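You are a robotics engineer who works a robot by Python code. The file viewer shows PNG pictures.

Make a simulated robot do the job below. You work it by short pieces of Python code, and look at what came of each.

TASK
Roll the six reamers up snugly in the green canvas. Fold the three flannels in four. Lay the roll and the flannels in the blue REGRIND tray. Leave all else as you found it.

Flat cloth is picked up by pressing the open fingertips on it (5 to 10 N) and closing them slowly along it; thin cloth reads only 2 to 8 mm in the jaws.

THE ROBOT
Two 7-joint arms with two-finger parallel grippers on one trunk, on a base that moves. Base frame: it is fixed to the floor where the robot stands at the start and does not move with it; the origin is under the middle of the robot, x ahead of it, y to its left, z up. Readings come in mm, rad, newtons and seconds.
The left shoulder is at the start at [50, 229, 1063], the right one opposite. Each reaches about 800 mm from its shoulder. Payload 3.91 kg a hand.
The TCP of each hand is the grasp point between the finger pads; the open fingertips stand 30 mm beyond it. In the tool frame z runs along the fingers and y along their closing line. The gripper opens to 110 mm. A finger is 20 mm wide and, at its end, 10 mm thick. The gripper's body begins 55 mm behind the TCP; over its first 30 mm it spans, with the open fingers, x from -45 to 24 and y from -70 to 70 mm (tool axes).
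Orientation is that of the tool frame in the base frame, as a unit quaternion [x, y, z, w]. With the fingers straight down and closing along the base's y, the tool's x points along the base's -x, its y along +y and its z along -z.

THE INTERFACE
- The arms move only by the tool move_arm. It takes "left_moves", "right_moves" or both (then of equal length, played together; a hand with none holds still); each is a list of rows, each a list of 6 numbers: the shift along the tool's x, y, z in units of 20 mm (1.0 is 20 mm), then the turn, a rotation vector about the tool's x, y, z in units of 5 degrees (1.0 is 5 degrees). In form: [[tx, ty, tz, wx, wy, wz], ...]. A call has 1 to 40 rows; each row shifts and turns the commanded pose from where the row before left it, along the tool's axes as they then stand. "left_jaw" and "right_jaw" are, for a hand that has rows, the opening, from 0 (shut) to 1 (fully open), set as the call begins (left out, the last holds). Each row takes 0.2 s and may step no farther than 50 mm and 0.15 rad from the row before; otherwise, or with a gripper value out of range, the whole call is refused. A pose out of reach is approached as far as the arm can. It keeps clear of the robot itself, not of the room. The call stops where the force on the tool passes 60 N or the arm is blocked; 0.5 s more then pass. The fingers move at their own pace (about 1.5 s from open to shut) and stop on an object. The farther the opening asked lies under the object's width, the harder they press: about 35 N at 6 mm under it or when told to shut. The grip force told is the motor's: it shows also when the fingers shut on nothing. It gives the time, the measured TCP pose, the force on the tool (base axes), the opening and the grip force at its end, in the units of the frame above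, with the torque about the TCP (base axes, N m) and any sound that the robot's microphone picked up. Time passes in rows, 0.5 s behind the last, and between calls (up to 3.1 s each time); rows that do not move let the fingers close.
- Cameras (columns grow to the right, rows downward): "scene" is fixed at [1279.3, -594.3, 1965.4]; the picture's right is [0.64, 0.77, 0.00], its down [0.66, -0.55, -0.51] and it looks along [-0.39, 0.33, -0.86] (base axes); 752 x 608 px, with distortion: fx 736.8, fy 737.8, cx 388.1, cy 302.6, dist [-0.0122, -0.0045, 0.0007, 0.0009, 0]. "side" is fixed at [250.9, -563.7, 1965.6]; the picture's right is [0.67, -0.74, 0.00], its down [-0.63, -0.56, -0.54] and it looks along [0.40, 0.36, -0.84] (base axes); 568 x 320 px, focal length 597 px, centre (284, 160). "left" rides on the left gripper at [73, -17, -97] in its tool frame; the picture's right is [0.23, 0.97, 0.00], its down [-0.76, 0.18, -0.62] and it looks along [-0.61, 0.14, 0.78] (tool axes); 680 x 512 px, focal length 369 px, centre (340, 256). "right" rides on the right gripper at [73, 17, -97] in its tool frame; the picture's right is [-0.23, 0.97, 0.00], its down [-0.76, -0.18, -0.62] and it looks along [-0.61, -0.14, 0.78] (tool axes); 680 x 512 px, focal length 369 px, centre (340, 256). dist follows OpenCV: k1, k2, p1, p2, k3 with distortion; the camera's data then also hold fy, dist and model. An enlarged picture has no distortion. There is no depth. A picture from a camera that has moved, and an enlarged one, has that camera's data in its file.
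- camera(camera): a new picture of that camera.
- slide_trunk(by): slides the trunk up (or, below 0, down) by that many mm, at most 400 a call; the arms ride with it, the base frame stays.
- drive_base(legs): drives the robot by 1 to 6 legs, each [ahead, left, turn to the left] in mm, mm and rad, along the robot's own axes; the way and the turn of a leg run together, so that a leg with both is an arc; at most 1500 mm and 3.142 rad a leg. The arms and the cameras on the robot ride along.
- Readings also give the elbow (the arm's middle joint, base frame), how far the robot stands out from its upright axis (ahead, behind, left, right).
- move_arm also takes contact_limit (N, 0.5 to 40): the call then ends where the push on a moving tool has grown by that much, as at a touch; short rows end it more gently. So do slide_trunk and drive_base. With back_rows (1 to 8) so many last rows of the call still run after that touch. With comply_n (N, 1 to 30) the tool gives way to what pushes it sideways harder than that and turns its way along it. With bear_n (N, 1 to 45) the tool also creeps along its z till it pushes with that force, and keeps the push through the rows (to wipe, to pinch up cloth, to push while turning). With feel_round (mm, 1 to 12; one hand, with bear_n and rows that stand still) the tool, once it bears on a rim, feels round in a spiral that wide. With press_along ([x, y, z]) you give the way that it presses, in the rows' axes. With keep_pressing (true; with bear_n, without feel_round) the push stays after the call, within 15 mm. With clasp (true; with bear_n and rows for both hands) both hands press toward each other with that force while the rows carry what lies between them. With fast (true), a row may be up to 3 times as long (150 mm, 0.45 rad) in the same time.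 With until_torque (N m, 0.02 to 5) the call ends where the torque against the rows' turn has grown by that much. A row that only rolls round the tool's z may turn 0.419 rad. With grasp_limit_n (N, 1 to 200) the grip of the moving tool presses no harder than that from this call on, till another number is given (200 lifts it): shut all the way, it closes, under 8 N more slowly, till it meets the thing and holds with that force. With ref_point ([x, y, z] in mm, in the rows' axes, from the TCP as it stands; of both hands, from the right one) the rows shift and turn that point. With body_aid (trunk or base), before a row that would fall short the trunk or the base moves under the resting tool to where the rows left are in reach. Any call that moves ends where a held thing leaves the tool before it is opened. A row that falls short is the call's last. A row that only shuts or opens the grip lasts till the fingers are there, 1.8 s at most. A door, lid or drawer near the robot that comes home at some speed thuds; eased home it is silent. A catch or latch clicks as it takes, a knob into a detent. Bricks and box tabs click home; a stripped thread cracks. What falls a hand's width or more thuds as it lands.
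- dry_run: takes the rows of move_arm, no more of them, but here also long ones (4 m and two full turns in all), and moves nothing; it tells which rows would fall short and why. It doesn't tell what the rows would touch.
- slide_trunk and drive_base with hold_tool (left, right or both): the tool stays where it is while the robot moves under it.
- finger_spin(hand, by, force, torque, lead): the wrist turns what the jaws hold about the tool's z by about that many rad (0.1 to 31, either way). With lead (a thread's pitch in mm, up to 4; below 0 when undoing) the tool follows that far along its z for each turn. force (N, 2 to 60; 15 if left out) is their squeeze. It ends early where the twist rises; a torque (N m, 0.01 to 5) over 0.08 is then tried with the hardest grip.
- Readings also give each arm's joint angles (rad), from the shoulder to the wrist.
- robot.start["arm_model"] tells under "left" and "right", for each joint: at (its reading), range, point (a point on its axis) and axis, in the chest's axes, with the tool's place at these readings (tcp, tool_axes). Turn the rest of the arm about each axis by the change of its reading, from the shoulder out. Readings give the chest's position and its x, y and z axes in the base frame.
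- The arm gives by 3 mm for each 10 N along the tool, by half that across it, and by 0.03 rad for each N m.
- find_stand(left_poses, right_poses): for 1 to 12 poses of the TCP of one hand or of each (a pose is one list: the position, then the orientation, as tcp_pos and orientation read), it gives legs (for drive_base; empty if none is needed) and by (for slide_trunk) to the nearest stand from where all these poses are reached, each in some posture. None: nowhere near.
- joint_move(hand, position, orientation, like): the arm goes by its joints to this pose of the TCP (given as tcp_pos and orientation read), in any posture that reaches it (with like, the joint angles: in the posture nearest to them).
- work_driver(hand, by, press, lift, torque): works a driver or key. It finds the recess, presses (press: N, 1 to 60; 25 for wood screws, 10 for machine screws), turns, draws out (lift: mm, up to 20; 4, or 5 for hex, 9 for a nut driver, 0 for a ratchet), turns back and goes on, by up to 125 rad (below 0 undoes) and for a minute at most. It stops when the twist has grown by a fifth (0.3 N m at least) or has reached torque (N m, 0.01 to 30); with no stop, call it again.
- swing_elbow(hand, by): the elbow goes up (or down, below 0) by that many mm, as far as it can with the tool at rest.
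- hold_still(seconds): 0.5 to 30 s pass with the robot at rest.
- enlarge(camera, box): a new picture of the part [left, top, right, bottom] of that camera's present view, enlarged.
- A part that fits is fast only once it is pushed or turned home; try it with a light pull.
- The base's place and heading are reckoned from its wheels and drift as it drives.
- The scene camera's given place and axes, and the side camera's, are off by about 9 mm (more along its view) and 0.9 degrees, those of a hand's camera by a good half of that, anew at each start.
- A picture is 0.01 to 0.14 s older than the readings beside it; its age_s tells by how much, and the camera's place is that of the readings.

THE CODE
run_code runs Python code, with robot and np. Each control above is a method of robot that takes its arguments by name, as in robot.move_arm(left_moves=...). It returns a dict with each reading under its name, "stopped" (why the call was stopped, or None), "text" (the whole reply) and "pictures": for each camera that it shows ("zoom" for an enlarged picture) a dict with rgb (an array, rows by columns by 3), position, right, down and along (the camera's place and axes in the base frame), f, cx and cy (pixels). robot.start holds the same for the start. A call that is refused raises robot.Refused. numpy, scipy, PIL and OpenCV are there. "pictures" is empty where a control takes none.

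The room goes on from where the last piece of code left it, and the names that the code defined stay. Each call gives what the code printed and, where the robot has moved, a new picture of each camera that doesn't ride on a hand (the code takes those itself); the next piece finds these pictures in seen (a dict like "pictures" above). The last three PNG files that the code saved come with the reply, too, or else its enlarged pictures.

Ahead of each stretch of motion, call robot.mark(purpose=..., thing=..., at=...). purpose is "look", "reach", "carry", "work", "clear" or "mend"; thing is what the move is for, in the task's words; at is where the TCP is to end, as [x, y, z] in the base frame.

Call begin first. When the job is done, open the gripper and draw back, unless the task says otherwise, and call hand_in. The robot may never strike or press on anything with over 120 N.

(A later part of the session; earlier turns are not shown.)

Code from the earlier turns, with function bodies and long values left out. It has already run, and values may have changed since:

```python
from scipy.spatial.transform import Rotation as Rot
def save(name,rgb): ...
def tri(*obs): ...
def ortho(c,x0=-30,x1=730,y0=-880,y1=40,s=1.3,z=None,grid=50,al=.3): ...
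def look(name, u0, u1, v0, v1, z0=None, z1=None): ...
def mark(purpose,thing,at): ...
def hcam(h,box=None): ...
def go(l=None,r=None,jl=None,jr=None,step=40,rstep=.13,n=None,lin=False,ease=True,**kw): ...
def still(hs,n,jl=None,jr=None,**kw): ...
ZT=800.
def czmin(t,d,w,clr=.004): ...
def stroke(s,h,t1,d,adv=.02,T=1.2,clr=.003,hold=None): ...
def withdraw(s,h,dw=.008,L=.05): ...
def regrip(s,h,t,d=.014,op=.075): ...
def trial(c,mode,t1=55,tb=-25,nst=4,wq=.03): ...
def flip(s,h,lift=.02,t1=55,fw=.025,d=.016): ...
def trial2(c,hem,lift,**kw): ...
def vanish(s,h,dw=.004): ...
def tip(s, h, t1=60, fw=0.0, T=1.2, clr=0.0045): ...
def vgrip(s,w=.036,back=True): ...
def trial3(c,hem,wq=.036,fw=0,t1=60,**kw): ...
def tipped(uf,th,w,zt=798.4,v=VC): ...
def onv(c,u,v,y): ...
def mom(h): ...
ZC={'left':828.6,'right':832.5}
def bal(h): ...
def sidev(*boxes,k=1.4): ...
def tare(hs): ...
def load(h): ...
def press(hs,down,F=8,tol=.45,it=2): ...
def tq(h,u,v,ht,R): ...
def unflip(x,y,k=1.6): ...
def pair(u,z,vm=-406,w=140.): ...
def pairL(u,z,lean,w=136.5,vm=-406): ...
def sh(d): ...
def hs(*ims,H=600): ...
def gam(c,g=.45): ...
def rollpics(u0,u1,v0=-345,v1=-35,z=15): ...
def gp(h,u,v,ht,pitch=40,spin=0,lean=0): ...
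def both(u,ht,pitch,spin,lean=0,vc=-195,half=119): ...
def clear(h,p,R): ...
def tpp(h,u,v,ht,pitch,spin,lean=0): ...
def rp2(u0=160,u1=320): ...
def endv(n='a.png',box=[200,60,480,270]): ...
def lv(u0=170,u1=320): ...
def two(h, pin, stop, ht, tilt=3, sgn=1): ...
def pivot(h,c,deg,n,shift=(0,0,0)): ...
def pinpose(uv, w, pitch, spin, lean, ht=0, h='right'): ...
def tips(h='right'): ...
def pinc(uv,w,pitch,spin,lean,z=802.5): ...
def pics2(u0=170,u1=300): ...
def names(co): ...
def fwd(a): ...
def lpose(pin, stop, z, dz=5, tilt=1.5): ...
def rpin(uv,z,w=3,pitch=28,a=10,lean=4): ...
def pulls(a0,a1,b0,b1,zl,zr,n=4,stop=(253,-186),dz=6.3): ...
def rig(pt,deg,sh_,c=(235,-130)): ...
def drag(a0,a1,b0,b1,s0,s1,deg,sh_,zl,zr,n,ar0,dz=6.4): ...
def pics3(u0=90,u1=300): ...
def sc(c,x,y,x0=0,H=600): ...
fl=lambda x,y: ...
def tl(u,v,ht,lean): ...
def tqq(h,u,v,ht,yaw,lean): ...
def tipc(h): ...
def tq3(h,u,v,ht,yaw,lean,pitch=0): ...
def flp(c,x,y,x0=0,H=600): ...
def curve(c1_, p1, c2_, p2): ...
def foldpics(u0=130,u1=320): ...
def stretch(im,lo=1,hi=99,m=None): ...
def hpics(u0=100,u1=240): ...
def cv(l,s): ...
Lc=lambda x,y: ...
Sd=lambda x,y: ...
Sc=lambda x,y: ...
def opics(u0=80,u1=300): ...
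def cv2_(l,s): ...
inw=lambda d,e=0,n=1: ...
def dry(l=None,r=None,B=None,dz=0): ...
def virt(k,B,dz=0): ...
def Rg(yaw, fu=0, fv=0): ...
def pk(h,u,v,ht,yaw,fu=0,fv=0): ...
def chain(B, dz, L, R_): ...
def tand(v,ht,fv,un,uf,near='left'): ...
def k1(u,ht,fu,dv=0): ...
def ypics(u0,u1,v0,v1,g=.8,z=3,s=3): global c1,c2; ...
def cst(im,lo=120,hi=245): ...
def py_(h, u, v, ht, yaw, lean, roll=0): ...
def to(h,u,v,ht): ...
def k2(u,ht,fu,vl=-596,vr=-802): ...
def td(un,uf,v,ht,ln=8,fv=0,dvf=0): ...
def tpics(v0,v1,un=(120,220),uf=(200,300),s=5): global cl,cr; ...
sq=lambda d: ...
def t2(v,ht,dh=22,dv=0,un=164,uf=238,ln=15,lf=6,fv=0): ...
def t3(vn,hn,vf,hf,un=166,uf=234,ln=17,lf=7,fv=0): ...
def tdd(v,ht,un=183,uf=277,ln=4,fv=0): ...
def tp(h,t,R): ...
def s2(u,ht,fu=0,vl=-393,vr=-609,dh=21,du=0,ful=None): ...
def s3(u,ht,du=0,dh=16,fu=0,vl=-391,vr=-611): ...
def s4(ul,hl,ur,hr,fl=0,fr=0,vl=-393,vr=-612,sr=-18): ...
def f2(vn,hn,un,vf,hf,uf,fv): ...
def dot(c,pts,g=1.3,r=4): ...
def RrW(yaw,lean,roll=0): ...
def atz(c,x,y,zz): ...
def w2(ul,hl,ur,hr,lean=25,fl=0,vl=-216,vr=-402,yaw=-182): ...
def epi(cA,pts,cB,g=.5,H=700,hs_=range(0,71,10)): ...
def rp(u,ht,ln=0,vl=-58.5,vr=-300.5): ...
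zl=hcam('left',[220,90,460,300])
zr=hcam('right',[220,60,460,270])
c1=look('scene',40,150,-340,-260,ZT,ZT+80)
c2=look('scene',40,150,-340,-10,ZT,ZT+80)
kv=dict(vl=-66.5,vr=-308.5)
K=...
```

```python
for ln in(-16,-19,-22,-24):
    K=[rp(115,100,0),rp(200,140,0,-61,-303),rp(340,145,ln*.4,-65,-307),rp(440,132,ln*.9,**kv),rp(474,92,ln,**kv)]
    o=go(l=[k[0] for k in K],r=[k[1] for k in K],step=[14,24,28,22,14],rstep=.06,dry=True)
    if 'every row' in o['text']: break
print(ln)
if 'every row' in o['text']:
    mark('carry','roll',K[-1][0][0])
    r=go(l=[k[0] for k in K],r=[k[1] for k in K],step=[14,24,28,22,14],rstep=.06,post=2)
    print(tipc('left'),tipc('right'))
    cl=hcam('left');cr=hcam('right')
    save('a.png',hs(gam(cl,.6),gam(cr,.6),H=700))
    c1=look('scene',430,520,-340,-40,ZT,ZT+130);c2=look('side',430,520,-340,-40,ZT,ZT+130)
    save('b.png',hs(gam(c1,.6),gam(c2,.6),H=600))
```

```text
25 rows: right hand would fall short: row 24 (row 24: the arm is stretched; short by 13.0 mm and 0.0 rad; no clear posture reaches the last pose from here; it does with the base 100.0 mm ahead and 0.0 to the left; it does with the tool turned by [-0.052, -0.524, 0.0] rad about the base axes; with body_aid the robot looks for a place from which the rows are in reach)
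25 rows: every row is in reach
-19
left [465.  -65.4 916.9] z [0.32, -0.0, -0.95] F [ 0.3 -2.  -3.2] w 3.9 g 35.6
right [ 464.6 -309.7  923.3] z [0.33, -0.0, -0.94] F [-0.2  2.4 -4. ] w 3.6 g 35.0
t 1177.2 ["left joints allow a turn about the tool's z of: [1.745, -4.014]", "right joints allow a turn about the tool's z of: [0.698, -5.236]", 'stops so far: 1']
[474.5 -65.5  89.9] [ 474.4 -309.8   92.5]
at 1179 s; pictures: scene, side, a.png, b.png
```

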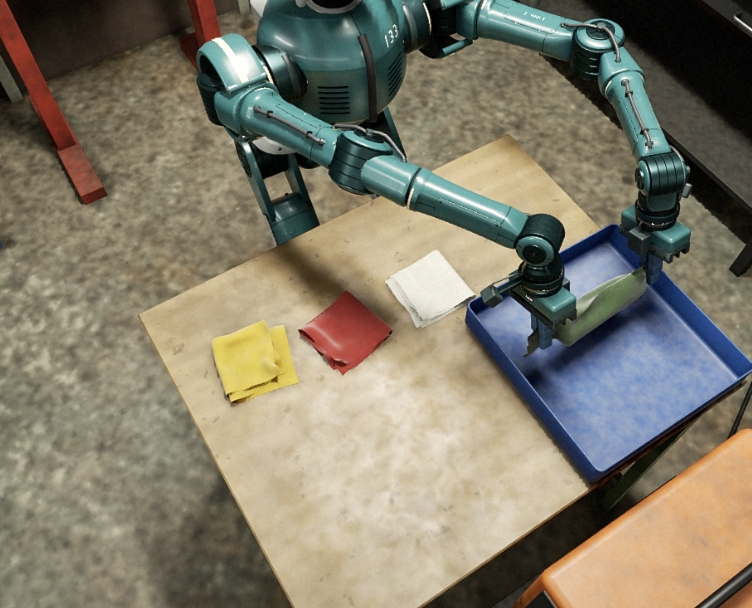

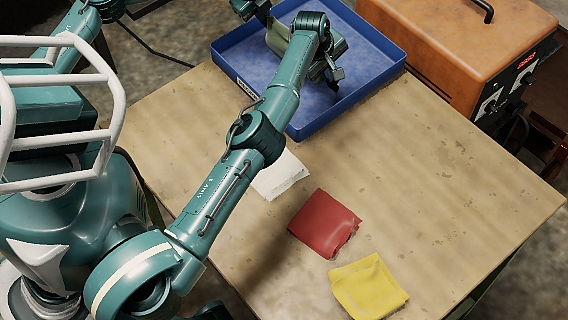

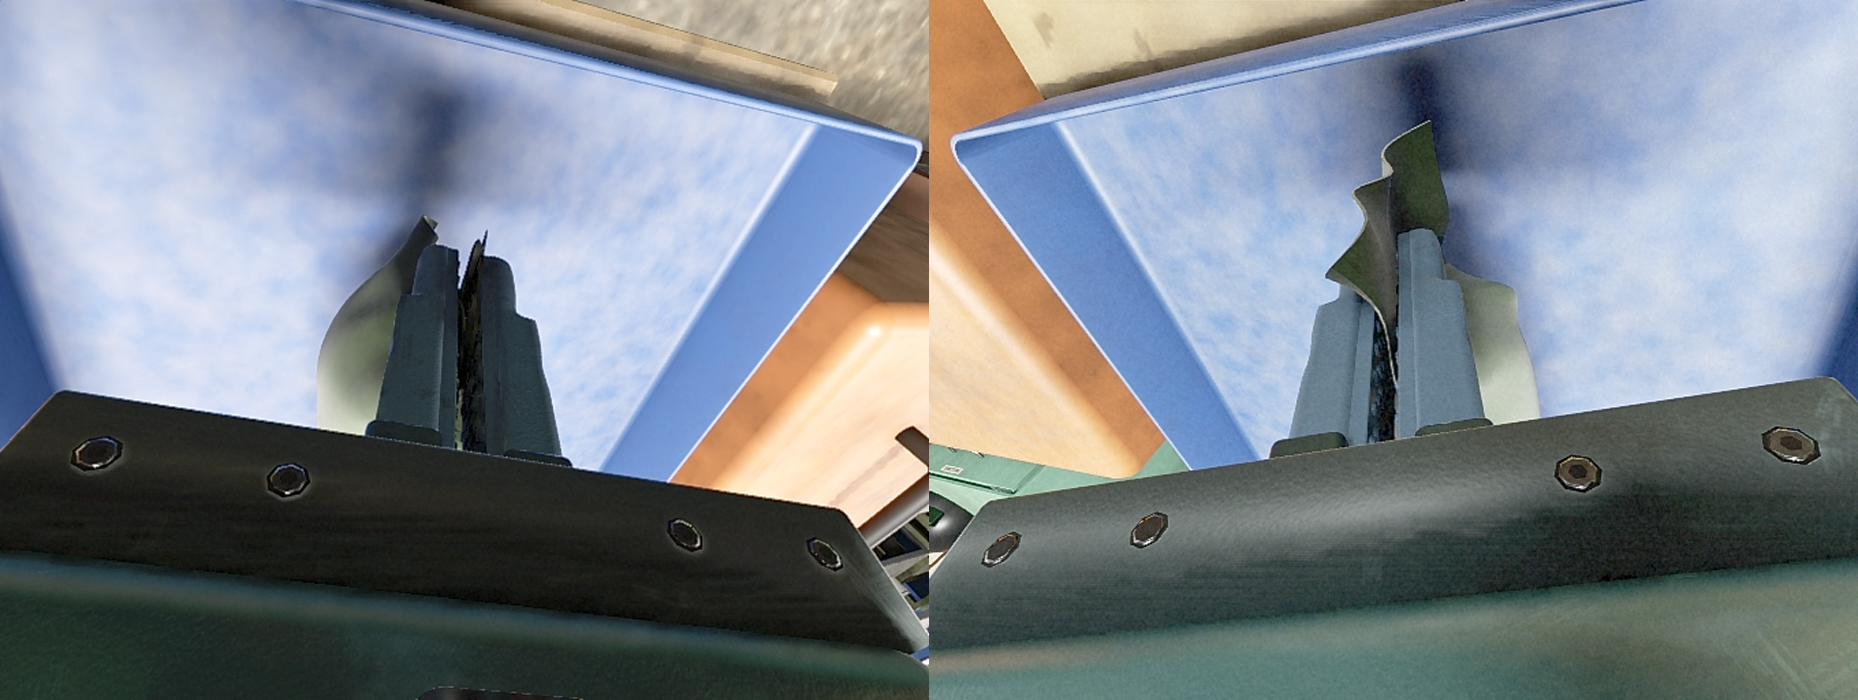

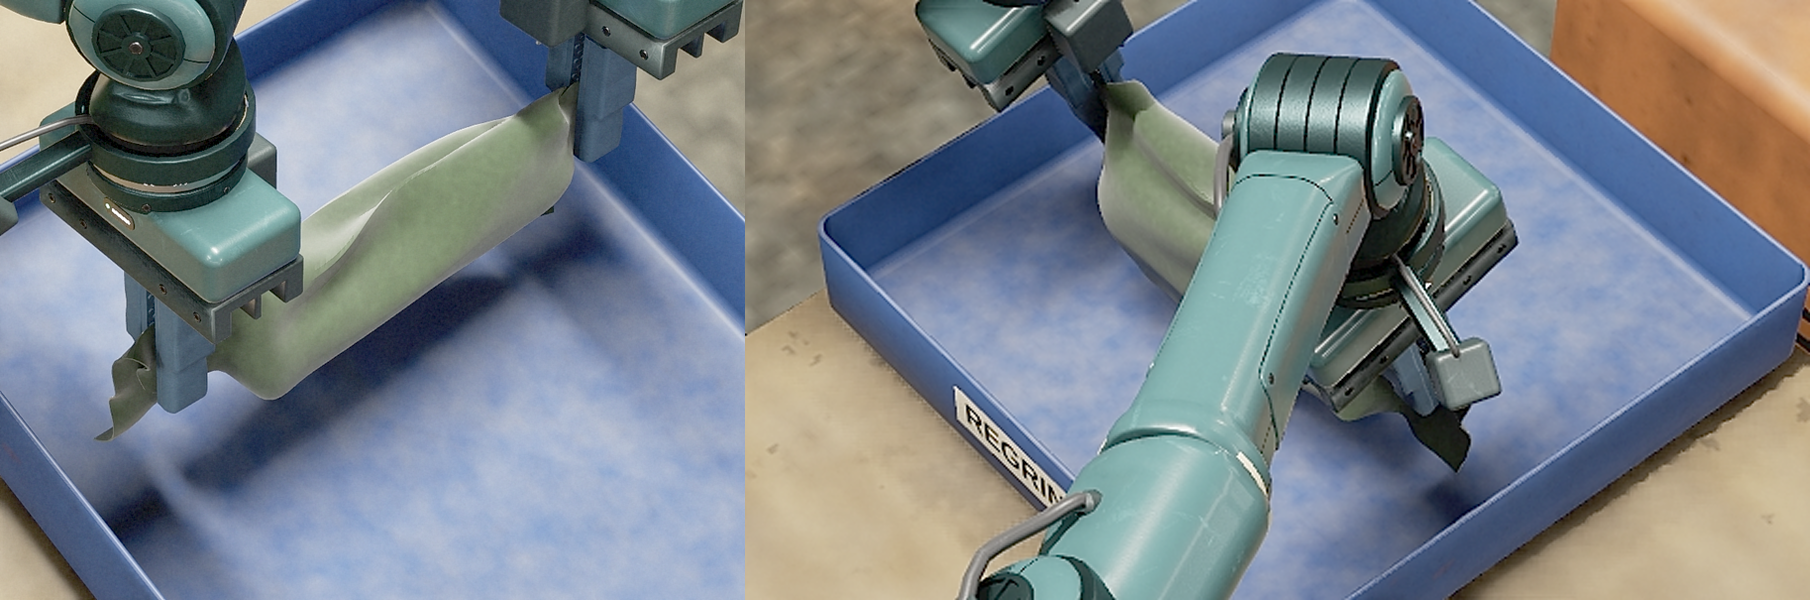

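```python
print('R tail',tri(sc(c1,95,439),sc(c2,1457,472,745),sc(cr,1430,120,929,700)))
print('L tail',tri(sc(c1,553,212),sc(cl,425,216,0,700)))
z=look('side',430,500,-200,-60,ZT,ZT+100);z2=look('side',430,500,-340,-250,ZT,ZT+100)
save('a.png',np.vstack([hs(gam(z,.5),H=500),hs(gam(z2,.5),H=500)]))
# tray rim from the two fixed cameras
A=ortho(look('scene',310,700,-370,0,ZT,ZT+60),300,710,-380,10,1.8,ZT+57,10,.12);B=ortho(look('side',310,700,-370,0,ZT,ZT+60),300,710,-380,10,1.8,ZT+57,10,.12)
save('b.png',np.hstack([A,B]))
```

```text
R tail (array([ 466.4, -336.9,  866.8]), [0.5, 1.3, 1.5])
L tail (array([476.2, -69. , 838.2]), [1.2, 1.2])
at 1184 s; pictures: a.png, b.png
```

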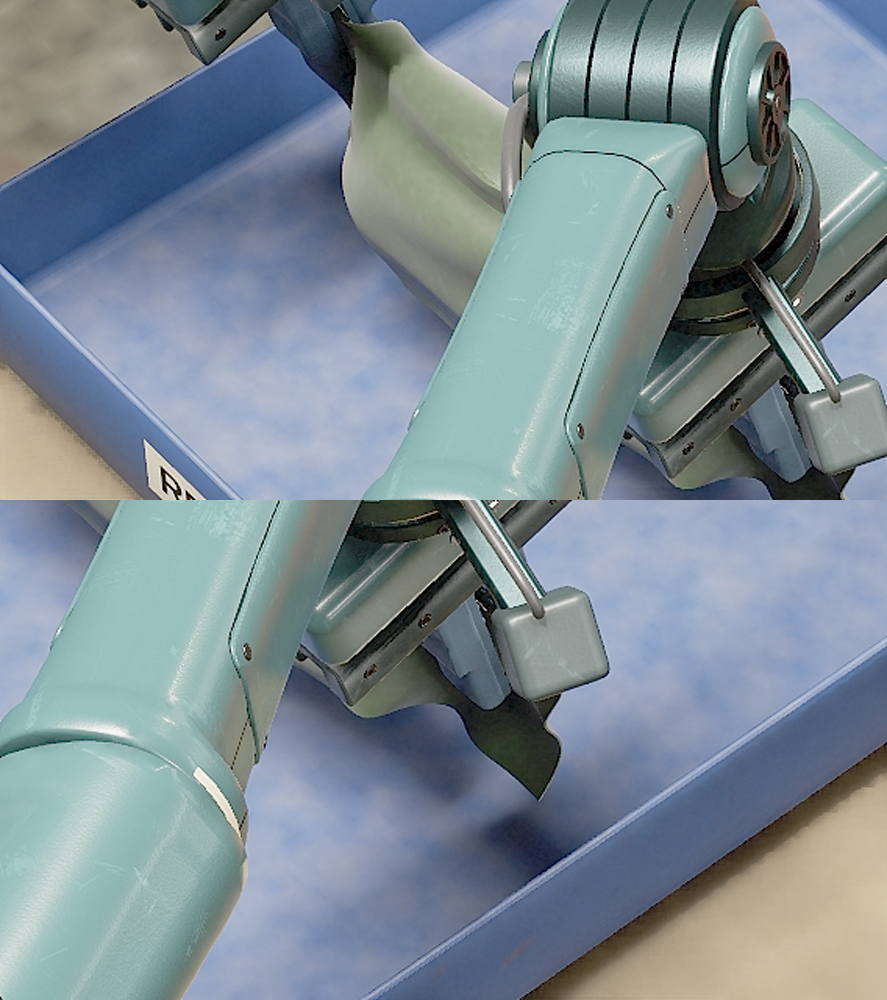

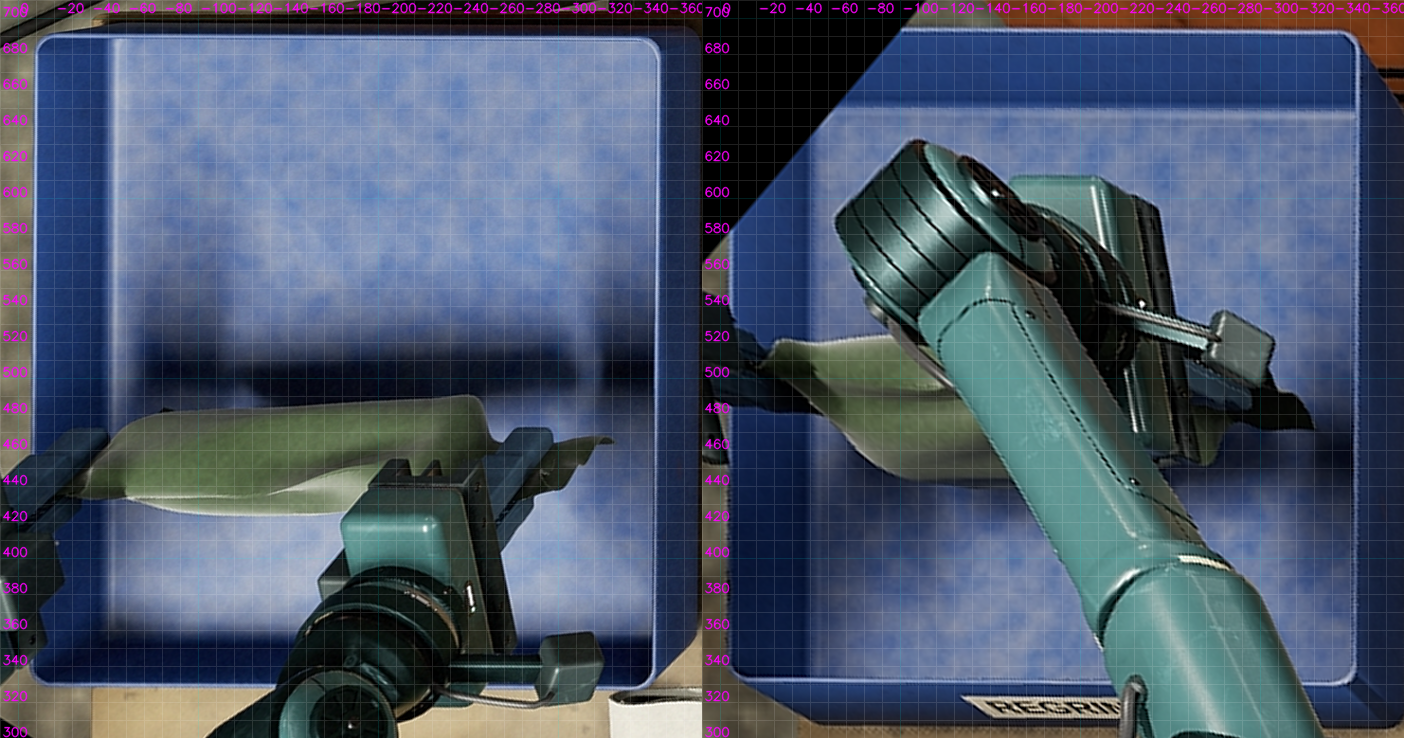

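```python
K=[rp(472,64,-18,**kv),rp(447,46,-14,**kv),rp(408,34,-8,**kv),rp(378,28,-3,**kv),rp(365,25,0,**kv)]
o=go(l=[k[0] for k in K],r=[k[1] for k in K],step=[12,13,15,13,8],rstep=.05,dry=True)
if 'every row' in o['text']:
    mark('carry','roll',K[-1][0][0])
    r=go(l=[k[0] for k in K],r=[k[1] for k in K],step=[12,13,15,13,8],rstep=.05,post=2)
    print(tipc('left'),tipc('right'))
    cl=hcam('left');cr=hcam('right')
    save('a.png',hs(gam(cl,.6),gam(cr,.6),H=700))
    c1=look('scene',330,420,-340,-40,ZT,ZT+70);c2=look('side',330,420,-340,-40,ZT,ZT+70)
    save('b.png',hs(gam(c1,.6),gam(c2,.6),H=600))
```

```text
13 rows: every row is in reach
left [364.8 -67.3 855.7] z [0.0, -0.0, -1.0] F [ 0.9 -0.5 -1.2] w 3.9 g 34.3
right [ 364.7 -308.3  860. ] z [0.01, -0.0, -1.0] F [ 0.2  0.9 -1.8] w 3.6 g 35.3
t 1190.9 ["left joints allow a turn about the tool's z of: [1.92, -4.014]", "right joints allow a turn about the tool's z of: [0.698, -5.411]", 'stops so far: 1']
[364.9 -67.4  27.1] [ 365.  -308.3   27.5]
at 1193 s; pictures: scene, side, a.png, b.png
```

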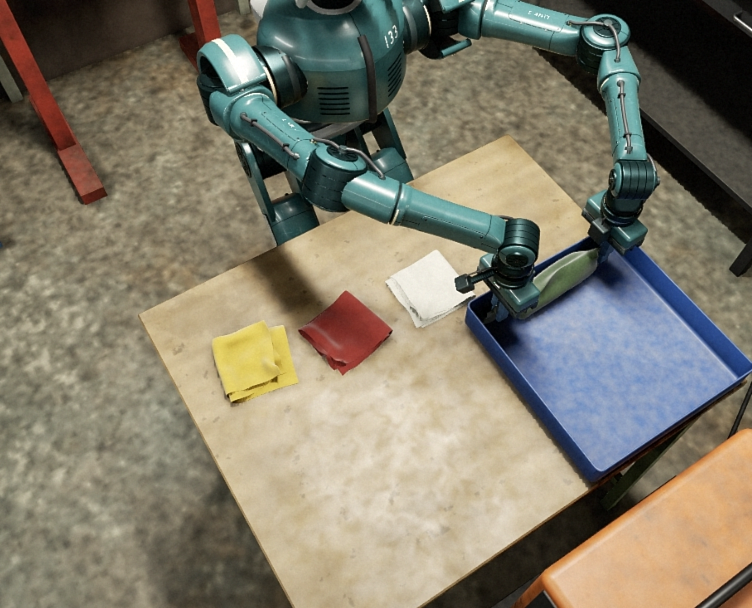

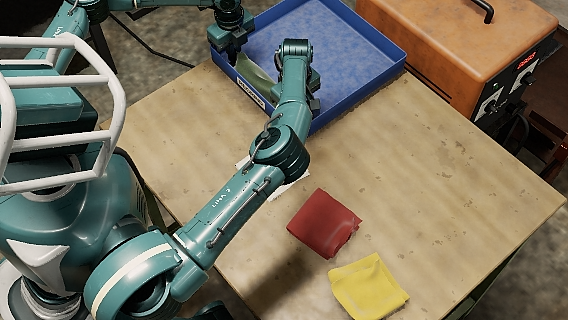

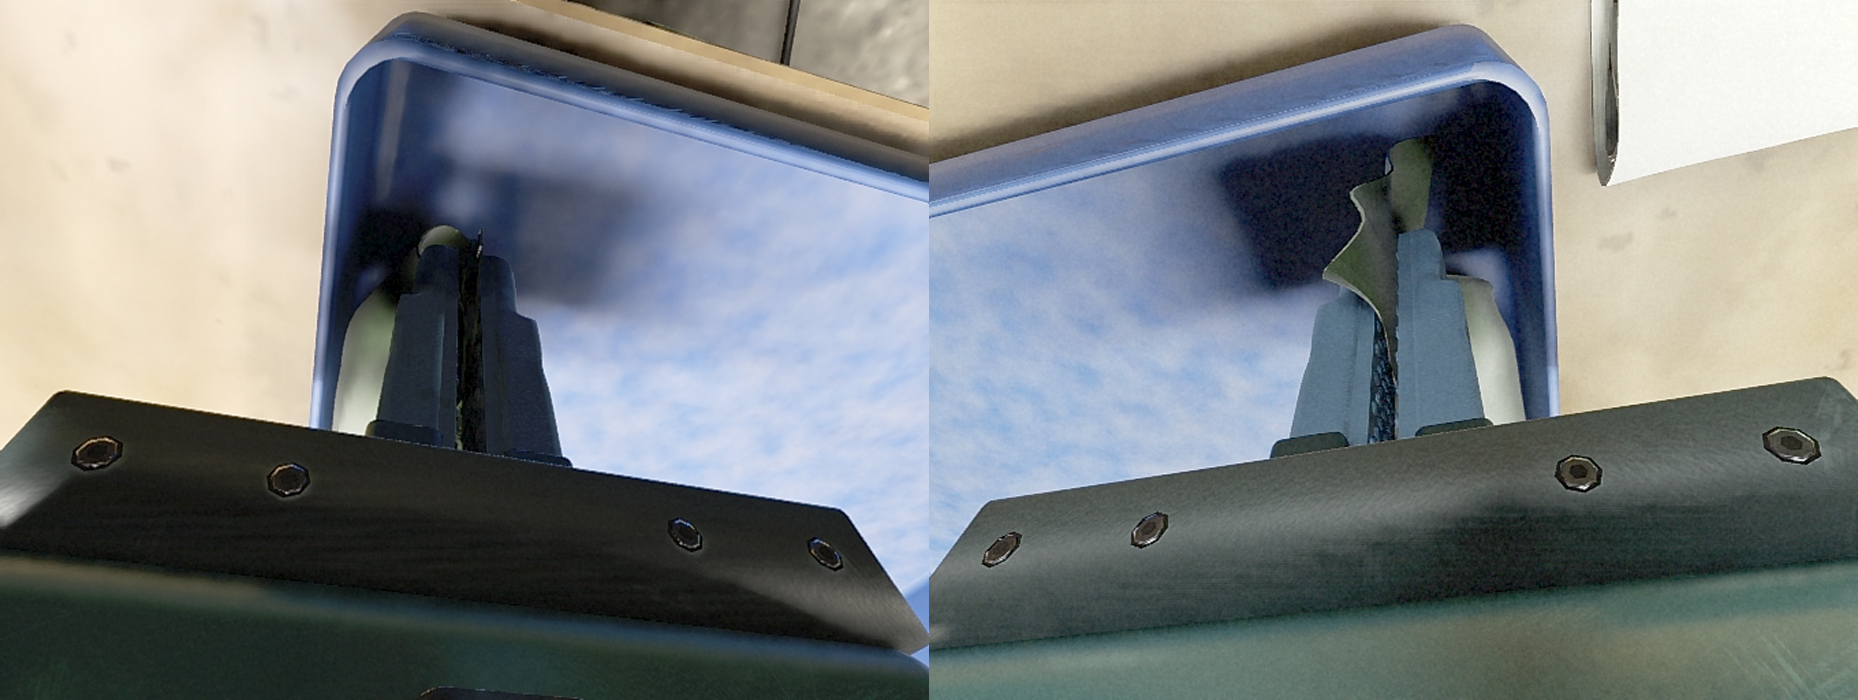

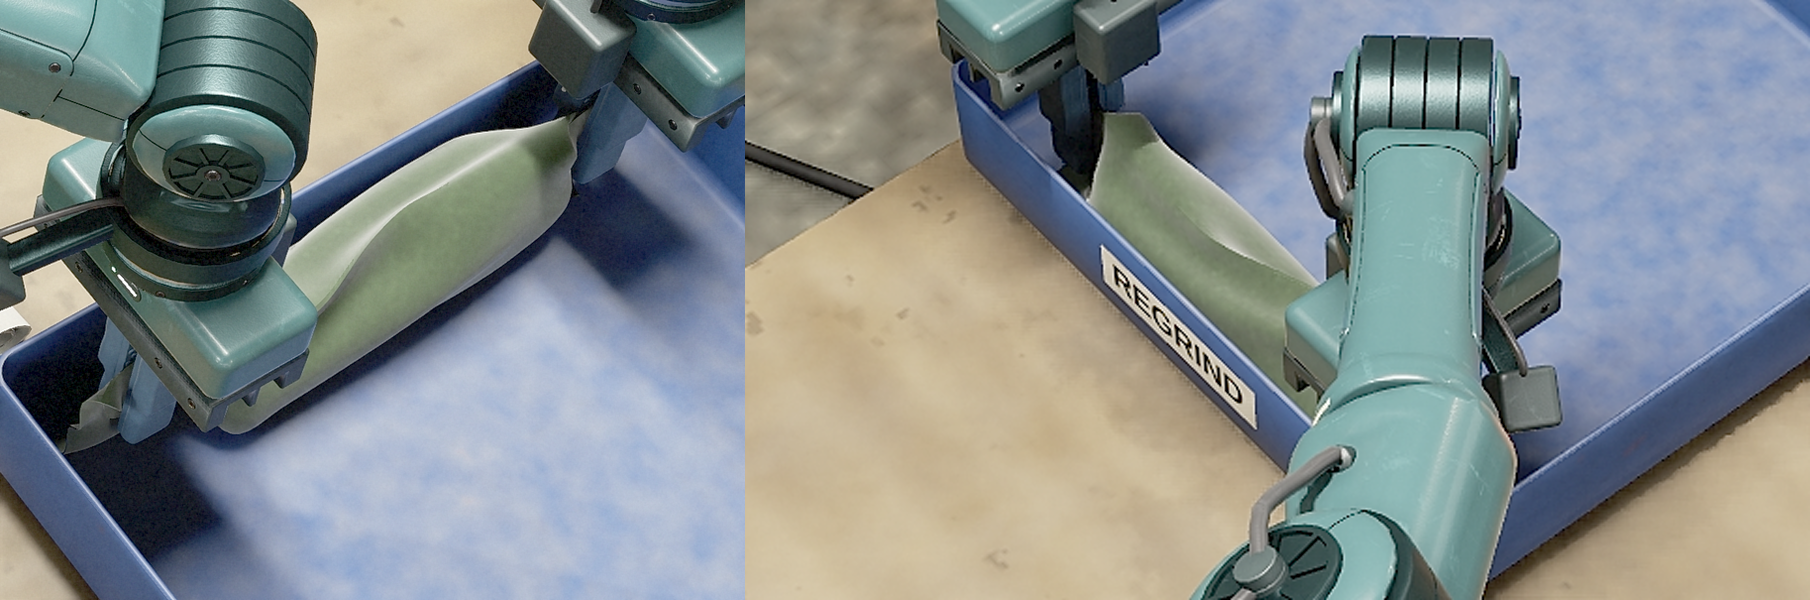

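```python
K=[(rp(363,13,0,**kv)[0],rp(361,14,0,**kv)[1])]
mark('carry','roll',K[-1][0][0])
r=go(l=[k[0] for k in K],r=[k[1] for k in K],n=3)
mark('clear','roll',rp(366,75,0,**kv)[0][0])
K=[rp(365,16,0,**kv),rp(368,40,0,**kv),rp(368,80,0,**kv)]
r=go(l=[k[0] for k in K],r=[k[1] for k in K],step=[3,12,20],jl=26,jr=26,pre=1)
print(tipc('left'),tipc('right'))
cl=hcam('left');cr=hcam('right')
save('a.png',hs(gam(cl,.6),gam(cr,.6),H=700))
c1=look('scene',330,420,-340,-40,ZT,ZT+70);c2=look('side',330,420,-340,-40,ZT,ZT+70)
save('b.png',hs(gam(c1,.6),gam(c2,.6),H=600))
```

```text
left [363.3 -66.6 842.7] z [0.0, 0.0, -1.0] F [ 1.8 -0.1  0.7] w 3.9 g 35.4
right [ 360.9 -309.   847.5] z [-0.0, 0.0, -1.0] F [0.4 0.2 0.4] w 3.6 g 35.0
t 1194.7 ["left joints allow a turn about the tool's z of: [1.92, -4.014]", "right joints allow a turn about the tool's z of: [0.698, -5.411]", 'stops so far: 1']
left [367.5 -66.  906.9] z [0.0, 0.0, -1.0] F [0.5 0.4 0.7] w 26.1 g 0.1
right [ 367.9 -308.3  911.2] z [-0.01, -0.0, -1.0] F [-0.4 -0.3  0.4] w 25.5 g 0.1
t 1197.1 ["left joints allow a turn about the tool's z of: [1.92, -4.014]", "right joints allow a turn about the tool's z of: [0.698, -5.411]", 'stops so far: 1']
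[367.5 -65.9  78.3] [ 367.7 -308.3   78.7]
at 1197 s; pictures: scene, side, a.png, b.png
```

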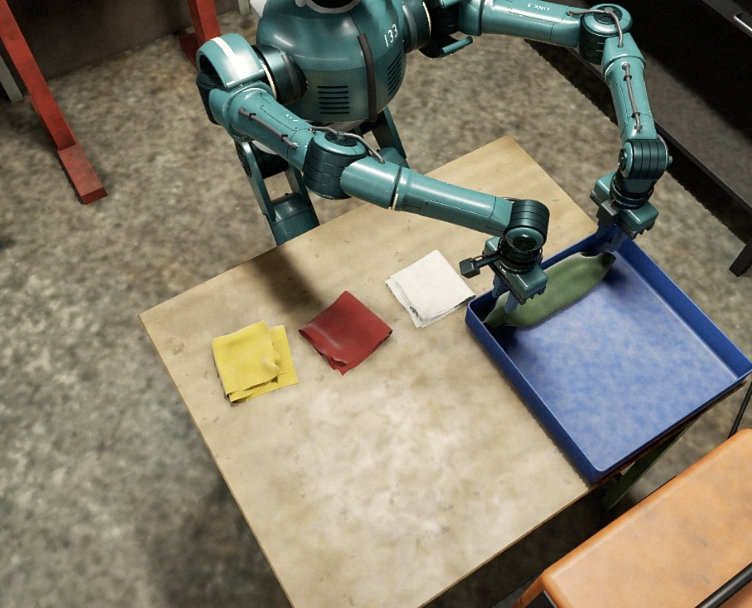

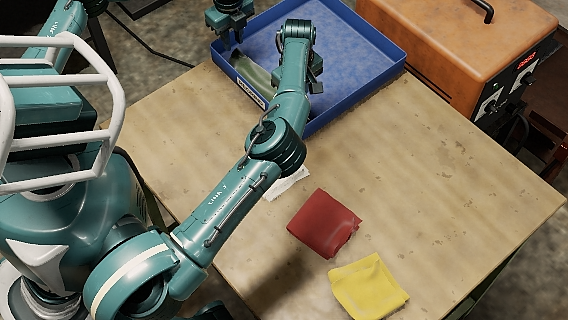

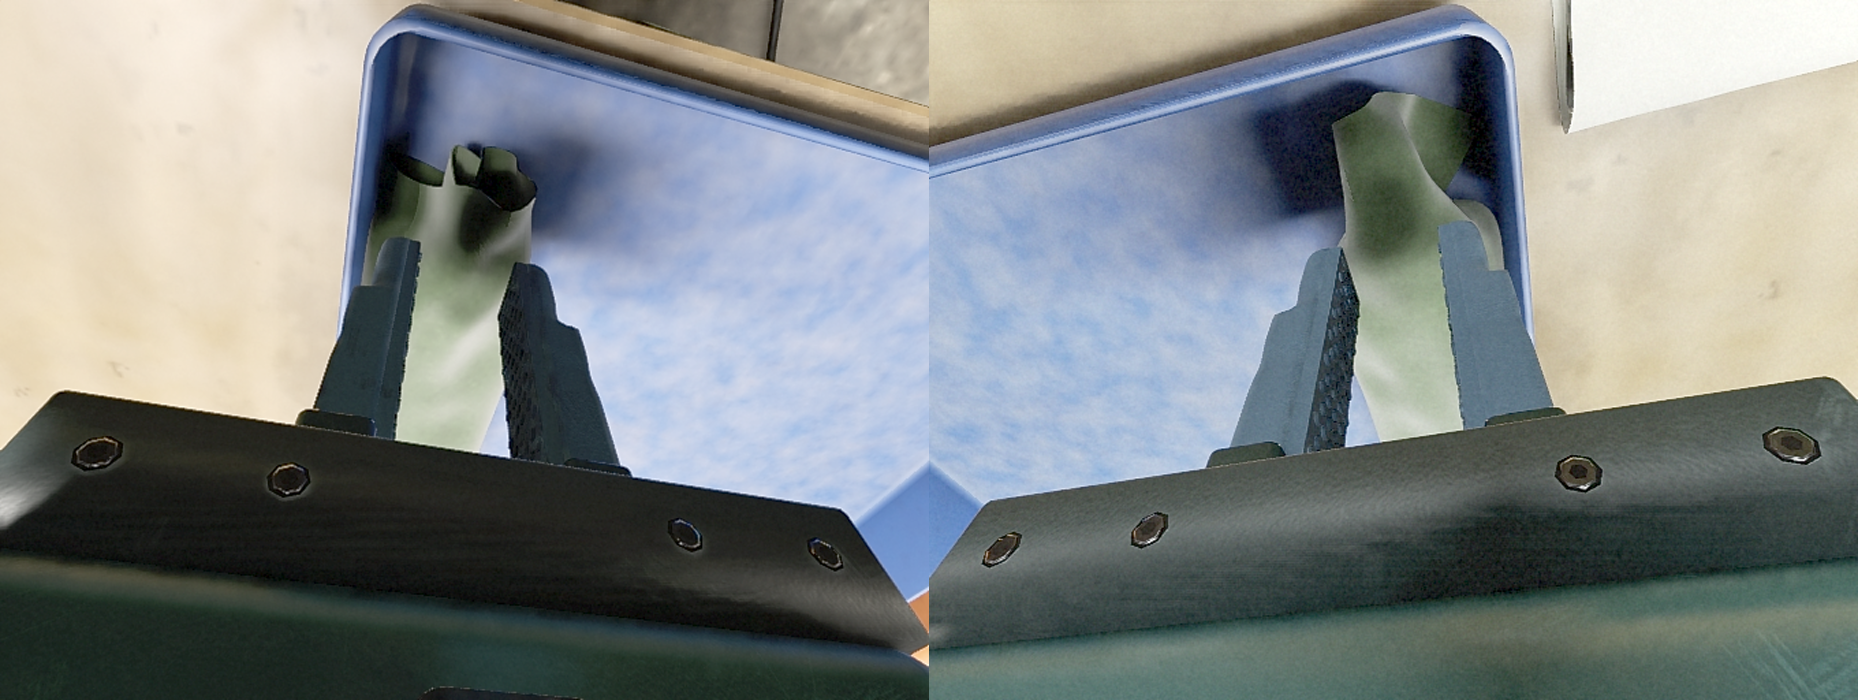

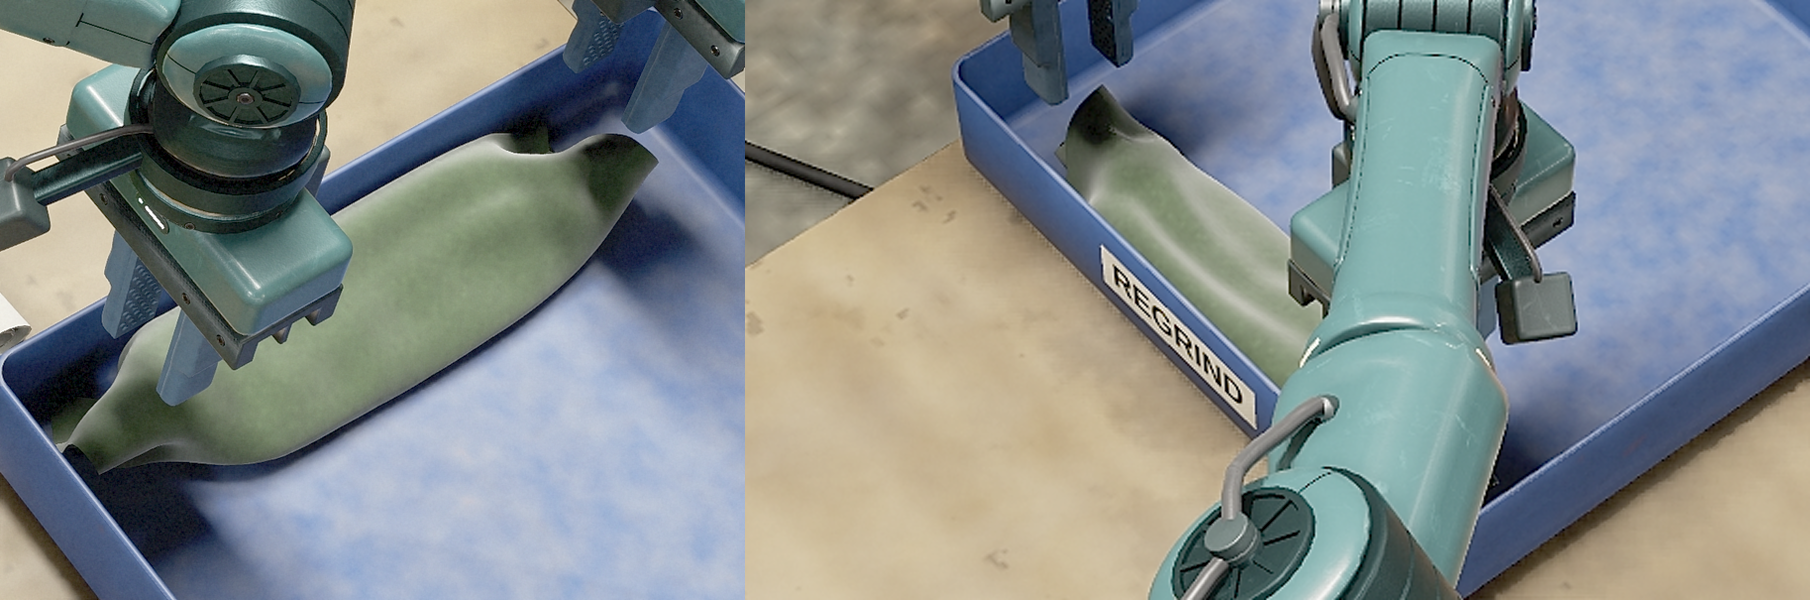

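```python
cs=look('scene',320,440,-360,-20,ZT,ZT+50);cd=look('side',320,440,-360,-20,ZT,ZT+50)
A=ortho(cs,310,450,-370,-10,4,ZT+18,10,.15);B=ortho(cd,310,450,-370,-10,4,ZT+25,10,.15)
save('a.png',np.vstack([gam({'rgb':A},.7),gam({'rgb':B},.7)]))
cs2=look('scene',130,320,-800,-290,ZT,ZT+30);cd2=look('side',130,320,-800,-290,ZT,ZT+30)
A=ortho(cs2,120,330,-810,-280,2.6,ZT+6,10,.12);B=ortho(cd2,120,330,-810,-280,2.6,ZT+6,10,.12)
save('b.png',np.vstack([A,B]))
y1=look('scene',130,290,-800,-630,ZT,ZT+30);y2=look('side',130,290,-800,-630,ZT,ZT+30)
save('c.png',hs(gam(y1,1.1),gam(y2,1.1),H=600))
```

```text
at 1197 s; pictures: a.png, b.png, c.png
```

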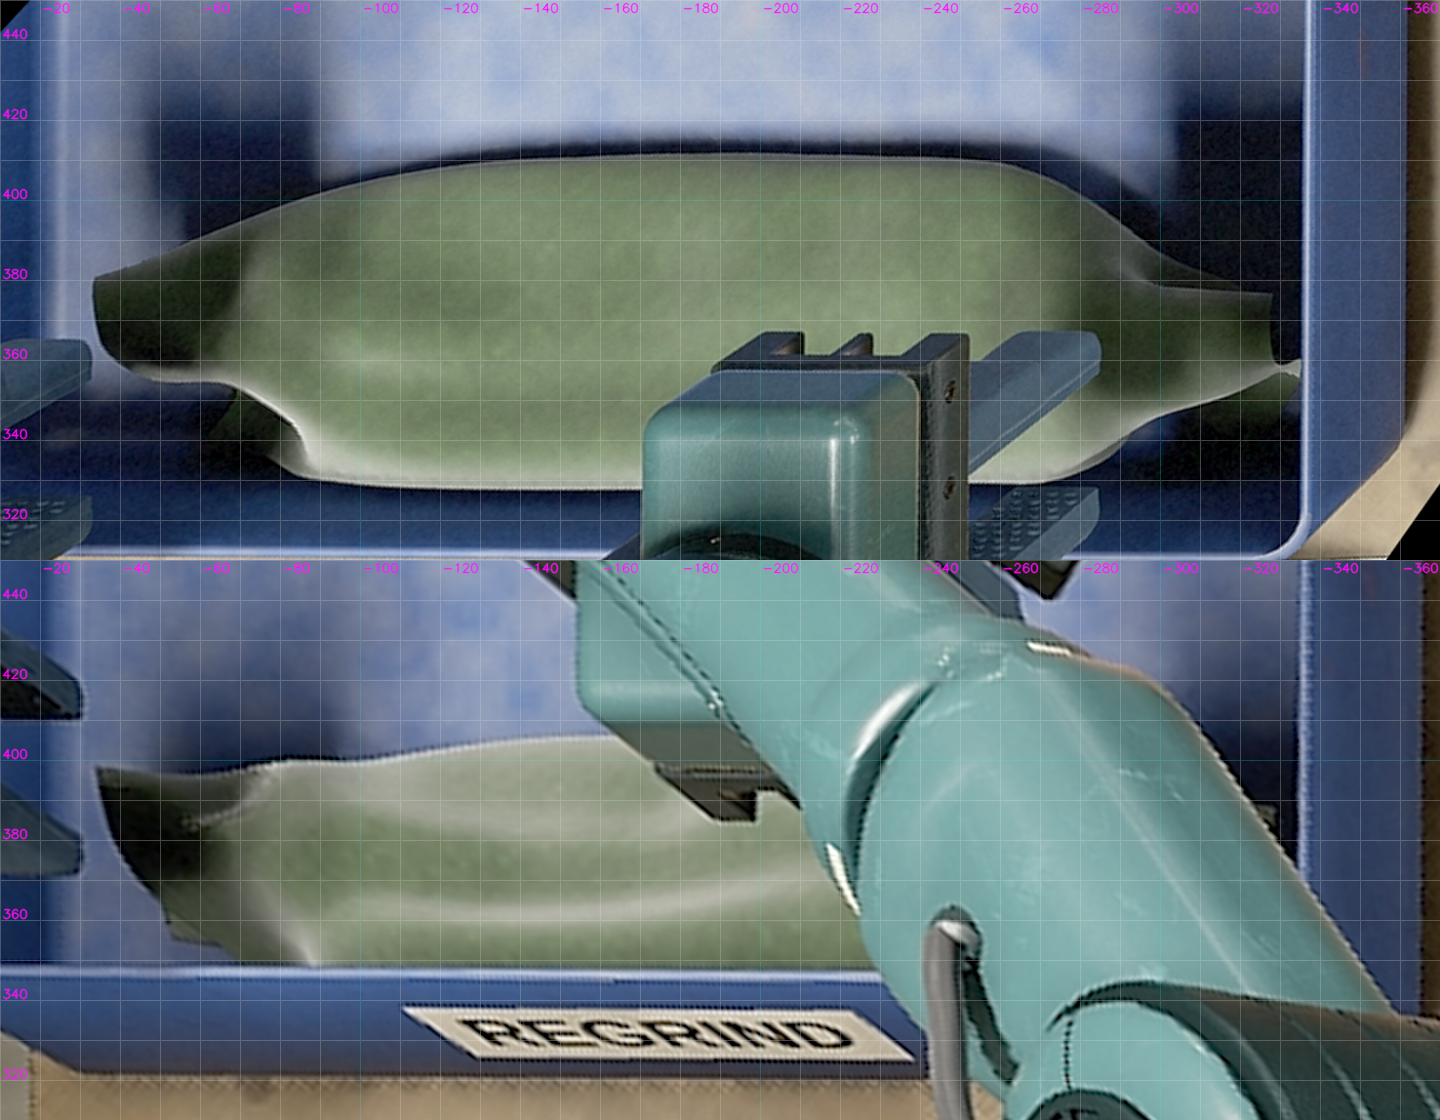

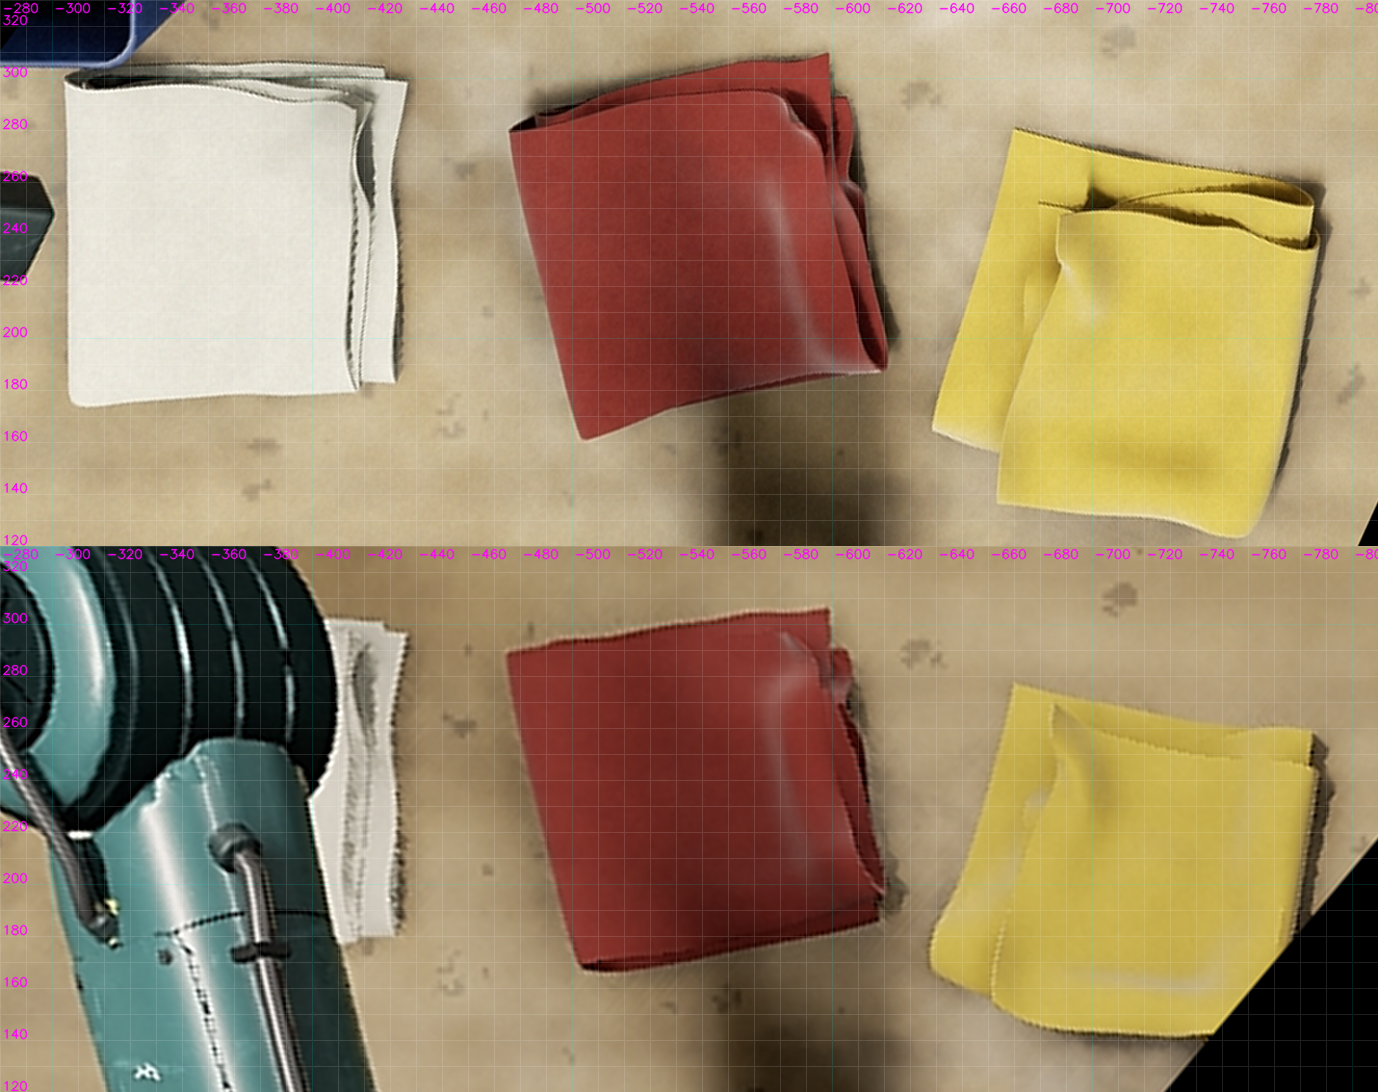

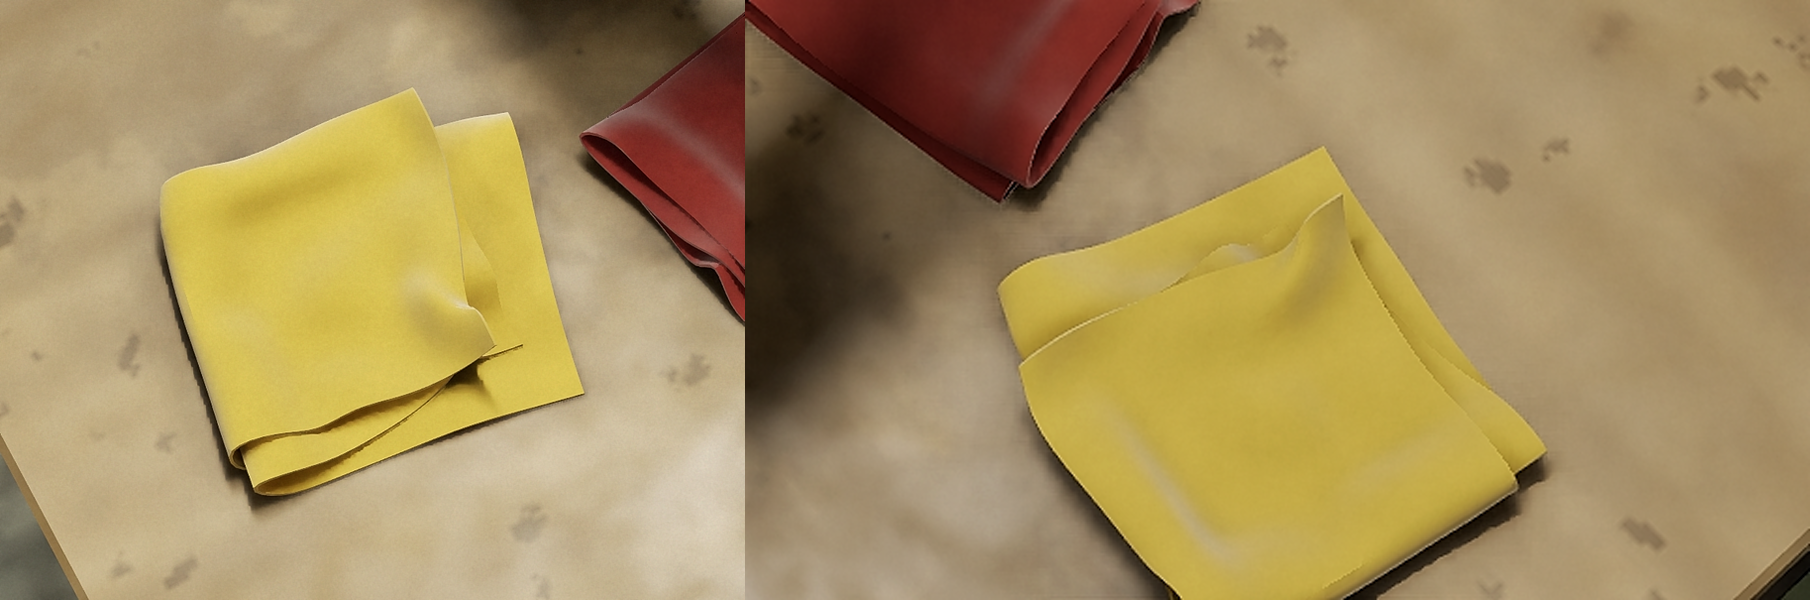

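```python
for n,p,q in(('tip',(494,346),(1343,195)),('b',(470,308),(1308,213)),('L1 far',(584,394),(1324,147)),('L1 near',(509,114),(999,287)),('top near',(415,88),(1020,366)),('fold far top',(232,452),(1516,488)),('fold far low',(255,490),(1545,453))):
    x,e=tri(sc(y1,*p),sc(y2,*q,745));print(n,(x-[0,0,ZT]).round(),e)
def Ru(phi,R): return Rot.from_rotvec(np.radians([-phi,0,0])).as_matrix()@R
def pR(h,u,v,ht,R): return (np.array([u,v,ZC[h]-30+ht+9*abs(R[2,0])+8*abs(R[2,1])])-R@[0,0,30],R)
for ln in(40,45,50):
    R0=Rg(-180,-ln,0)
    print(ln,'pick',end=' ');dry(l=[pR('left',247,-314,0,Ru(4,R0))],r=[tp('right',(250,-700,60),Rg(-180,0,0))])
    for u in(600,610):
        print(ln,u,end=' ');dry(l=[pR('left',u,-235,108,Ru(20,R0)),pR('left',u,-180,55,Ru(15,R0)),pR('left',u,-125,12,Ru(10,R0))],r=[tp('right',(250,-700,60),Rg(-180,0,0))]*3)
```

```text
tip [ 260. -692.   32.] [0.2, 0.2]
b [ 245. -691.   38.] [1.4, 1.4]
L1 far [ 279. -670.    2.] [0.2, 0.2]
L1 near [ 166. -639.    8.] [0.1, 0.1]
top near [ 148. -666.   26.] [0.2, 0.2]
fold far top [ 239. -787.   15.] [0.8, 0.8]
fold far low [ 255. -786.   12.] [0.0, 0.0]
40 pick 1 rows: every row is in reach
40 600 3 rows: left hand would fall short: row 1, 2, 3 (row 1: the arm is stretched; short by 8.0 mm and 0.035 rad; the last pose is in reach with the trunk moved by -50.0 mm; with body_aid the robot looks for a place from which the rows are in reach)
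40 610 3 rows: left hand would fall short: row 1, 2, 3 (row 1: the arm is stretched; short by 24.0 mm and 0.14 rad; no clear posture reaches the last pose from here; it does with the base 100.0 mm ahead and 0.0 to the left; with body_aid the robot looks for a place from which the rows are in reach)
45 pick 1 rows: every row is in reach
45 600 3 rows: every row is in reach
45 610 3 rows: left hand would fall short: row 3 (row 3: joint 7 at its end (1 is at the shoulder); short by 12.0 mm and 0.017 rad; the last pose is in reach with the trunk moved by -50.0 mm; with body_aid the robot looks for a place from which the rows are in reach)
50 pick 1 rows: every row is in reach
50 600 3 rows: every row is in reach
50 610 3 rows: every row is in reach
at 1197 s; pictures: scene, side
```

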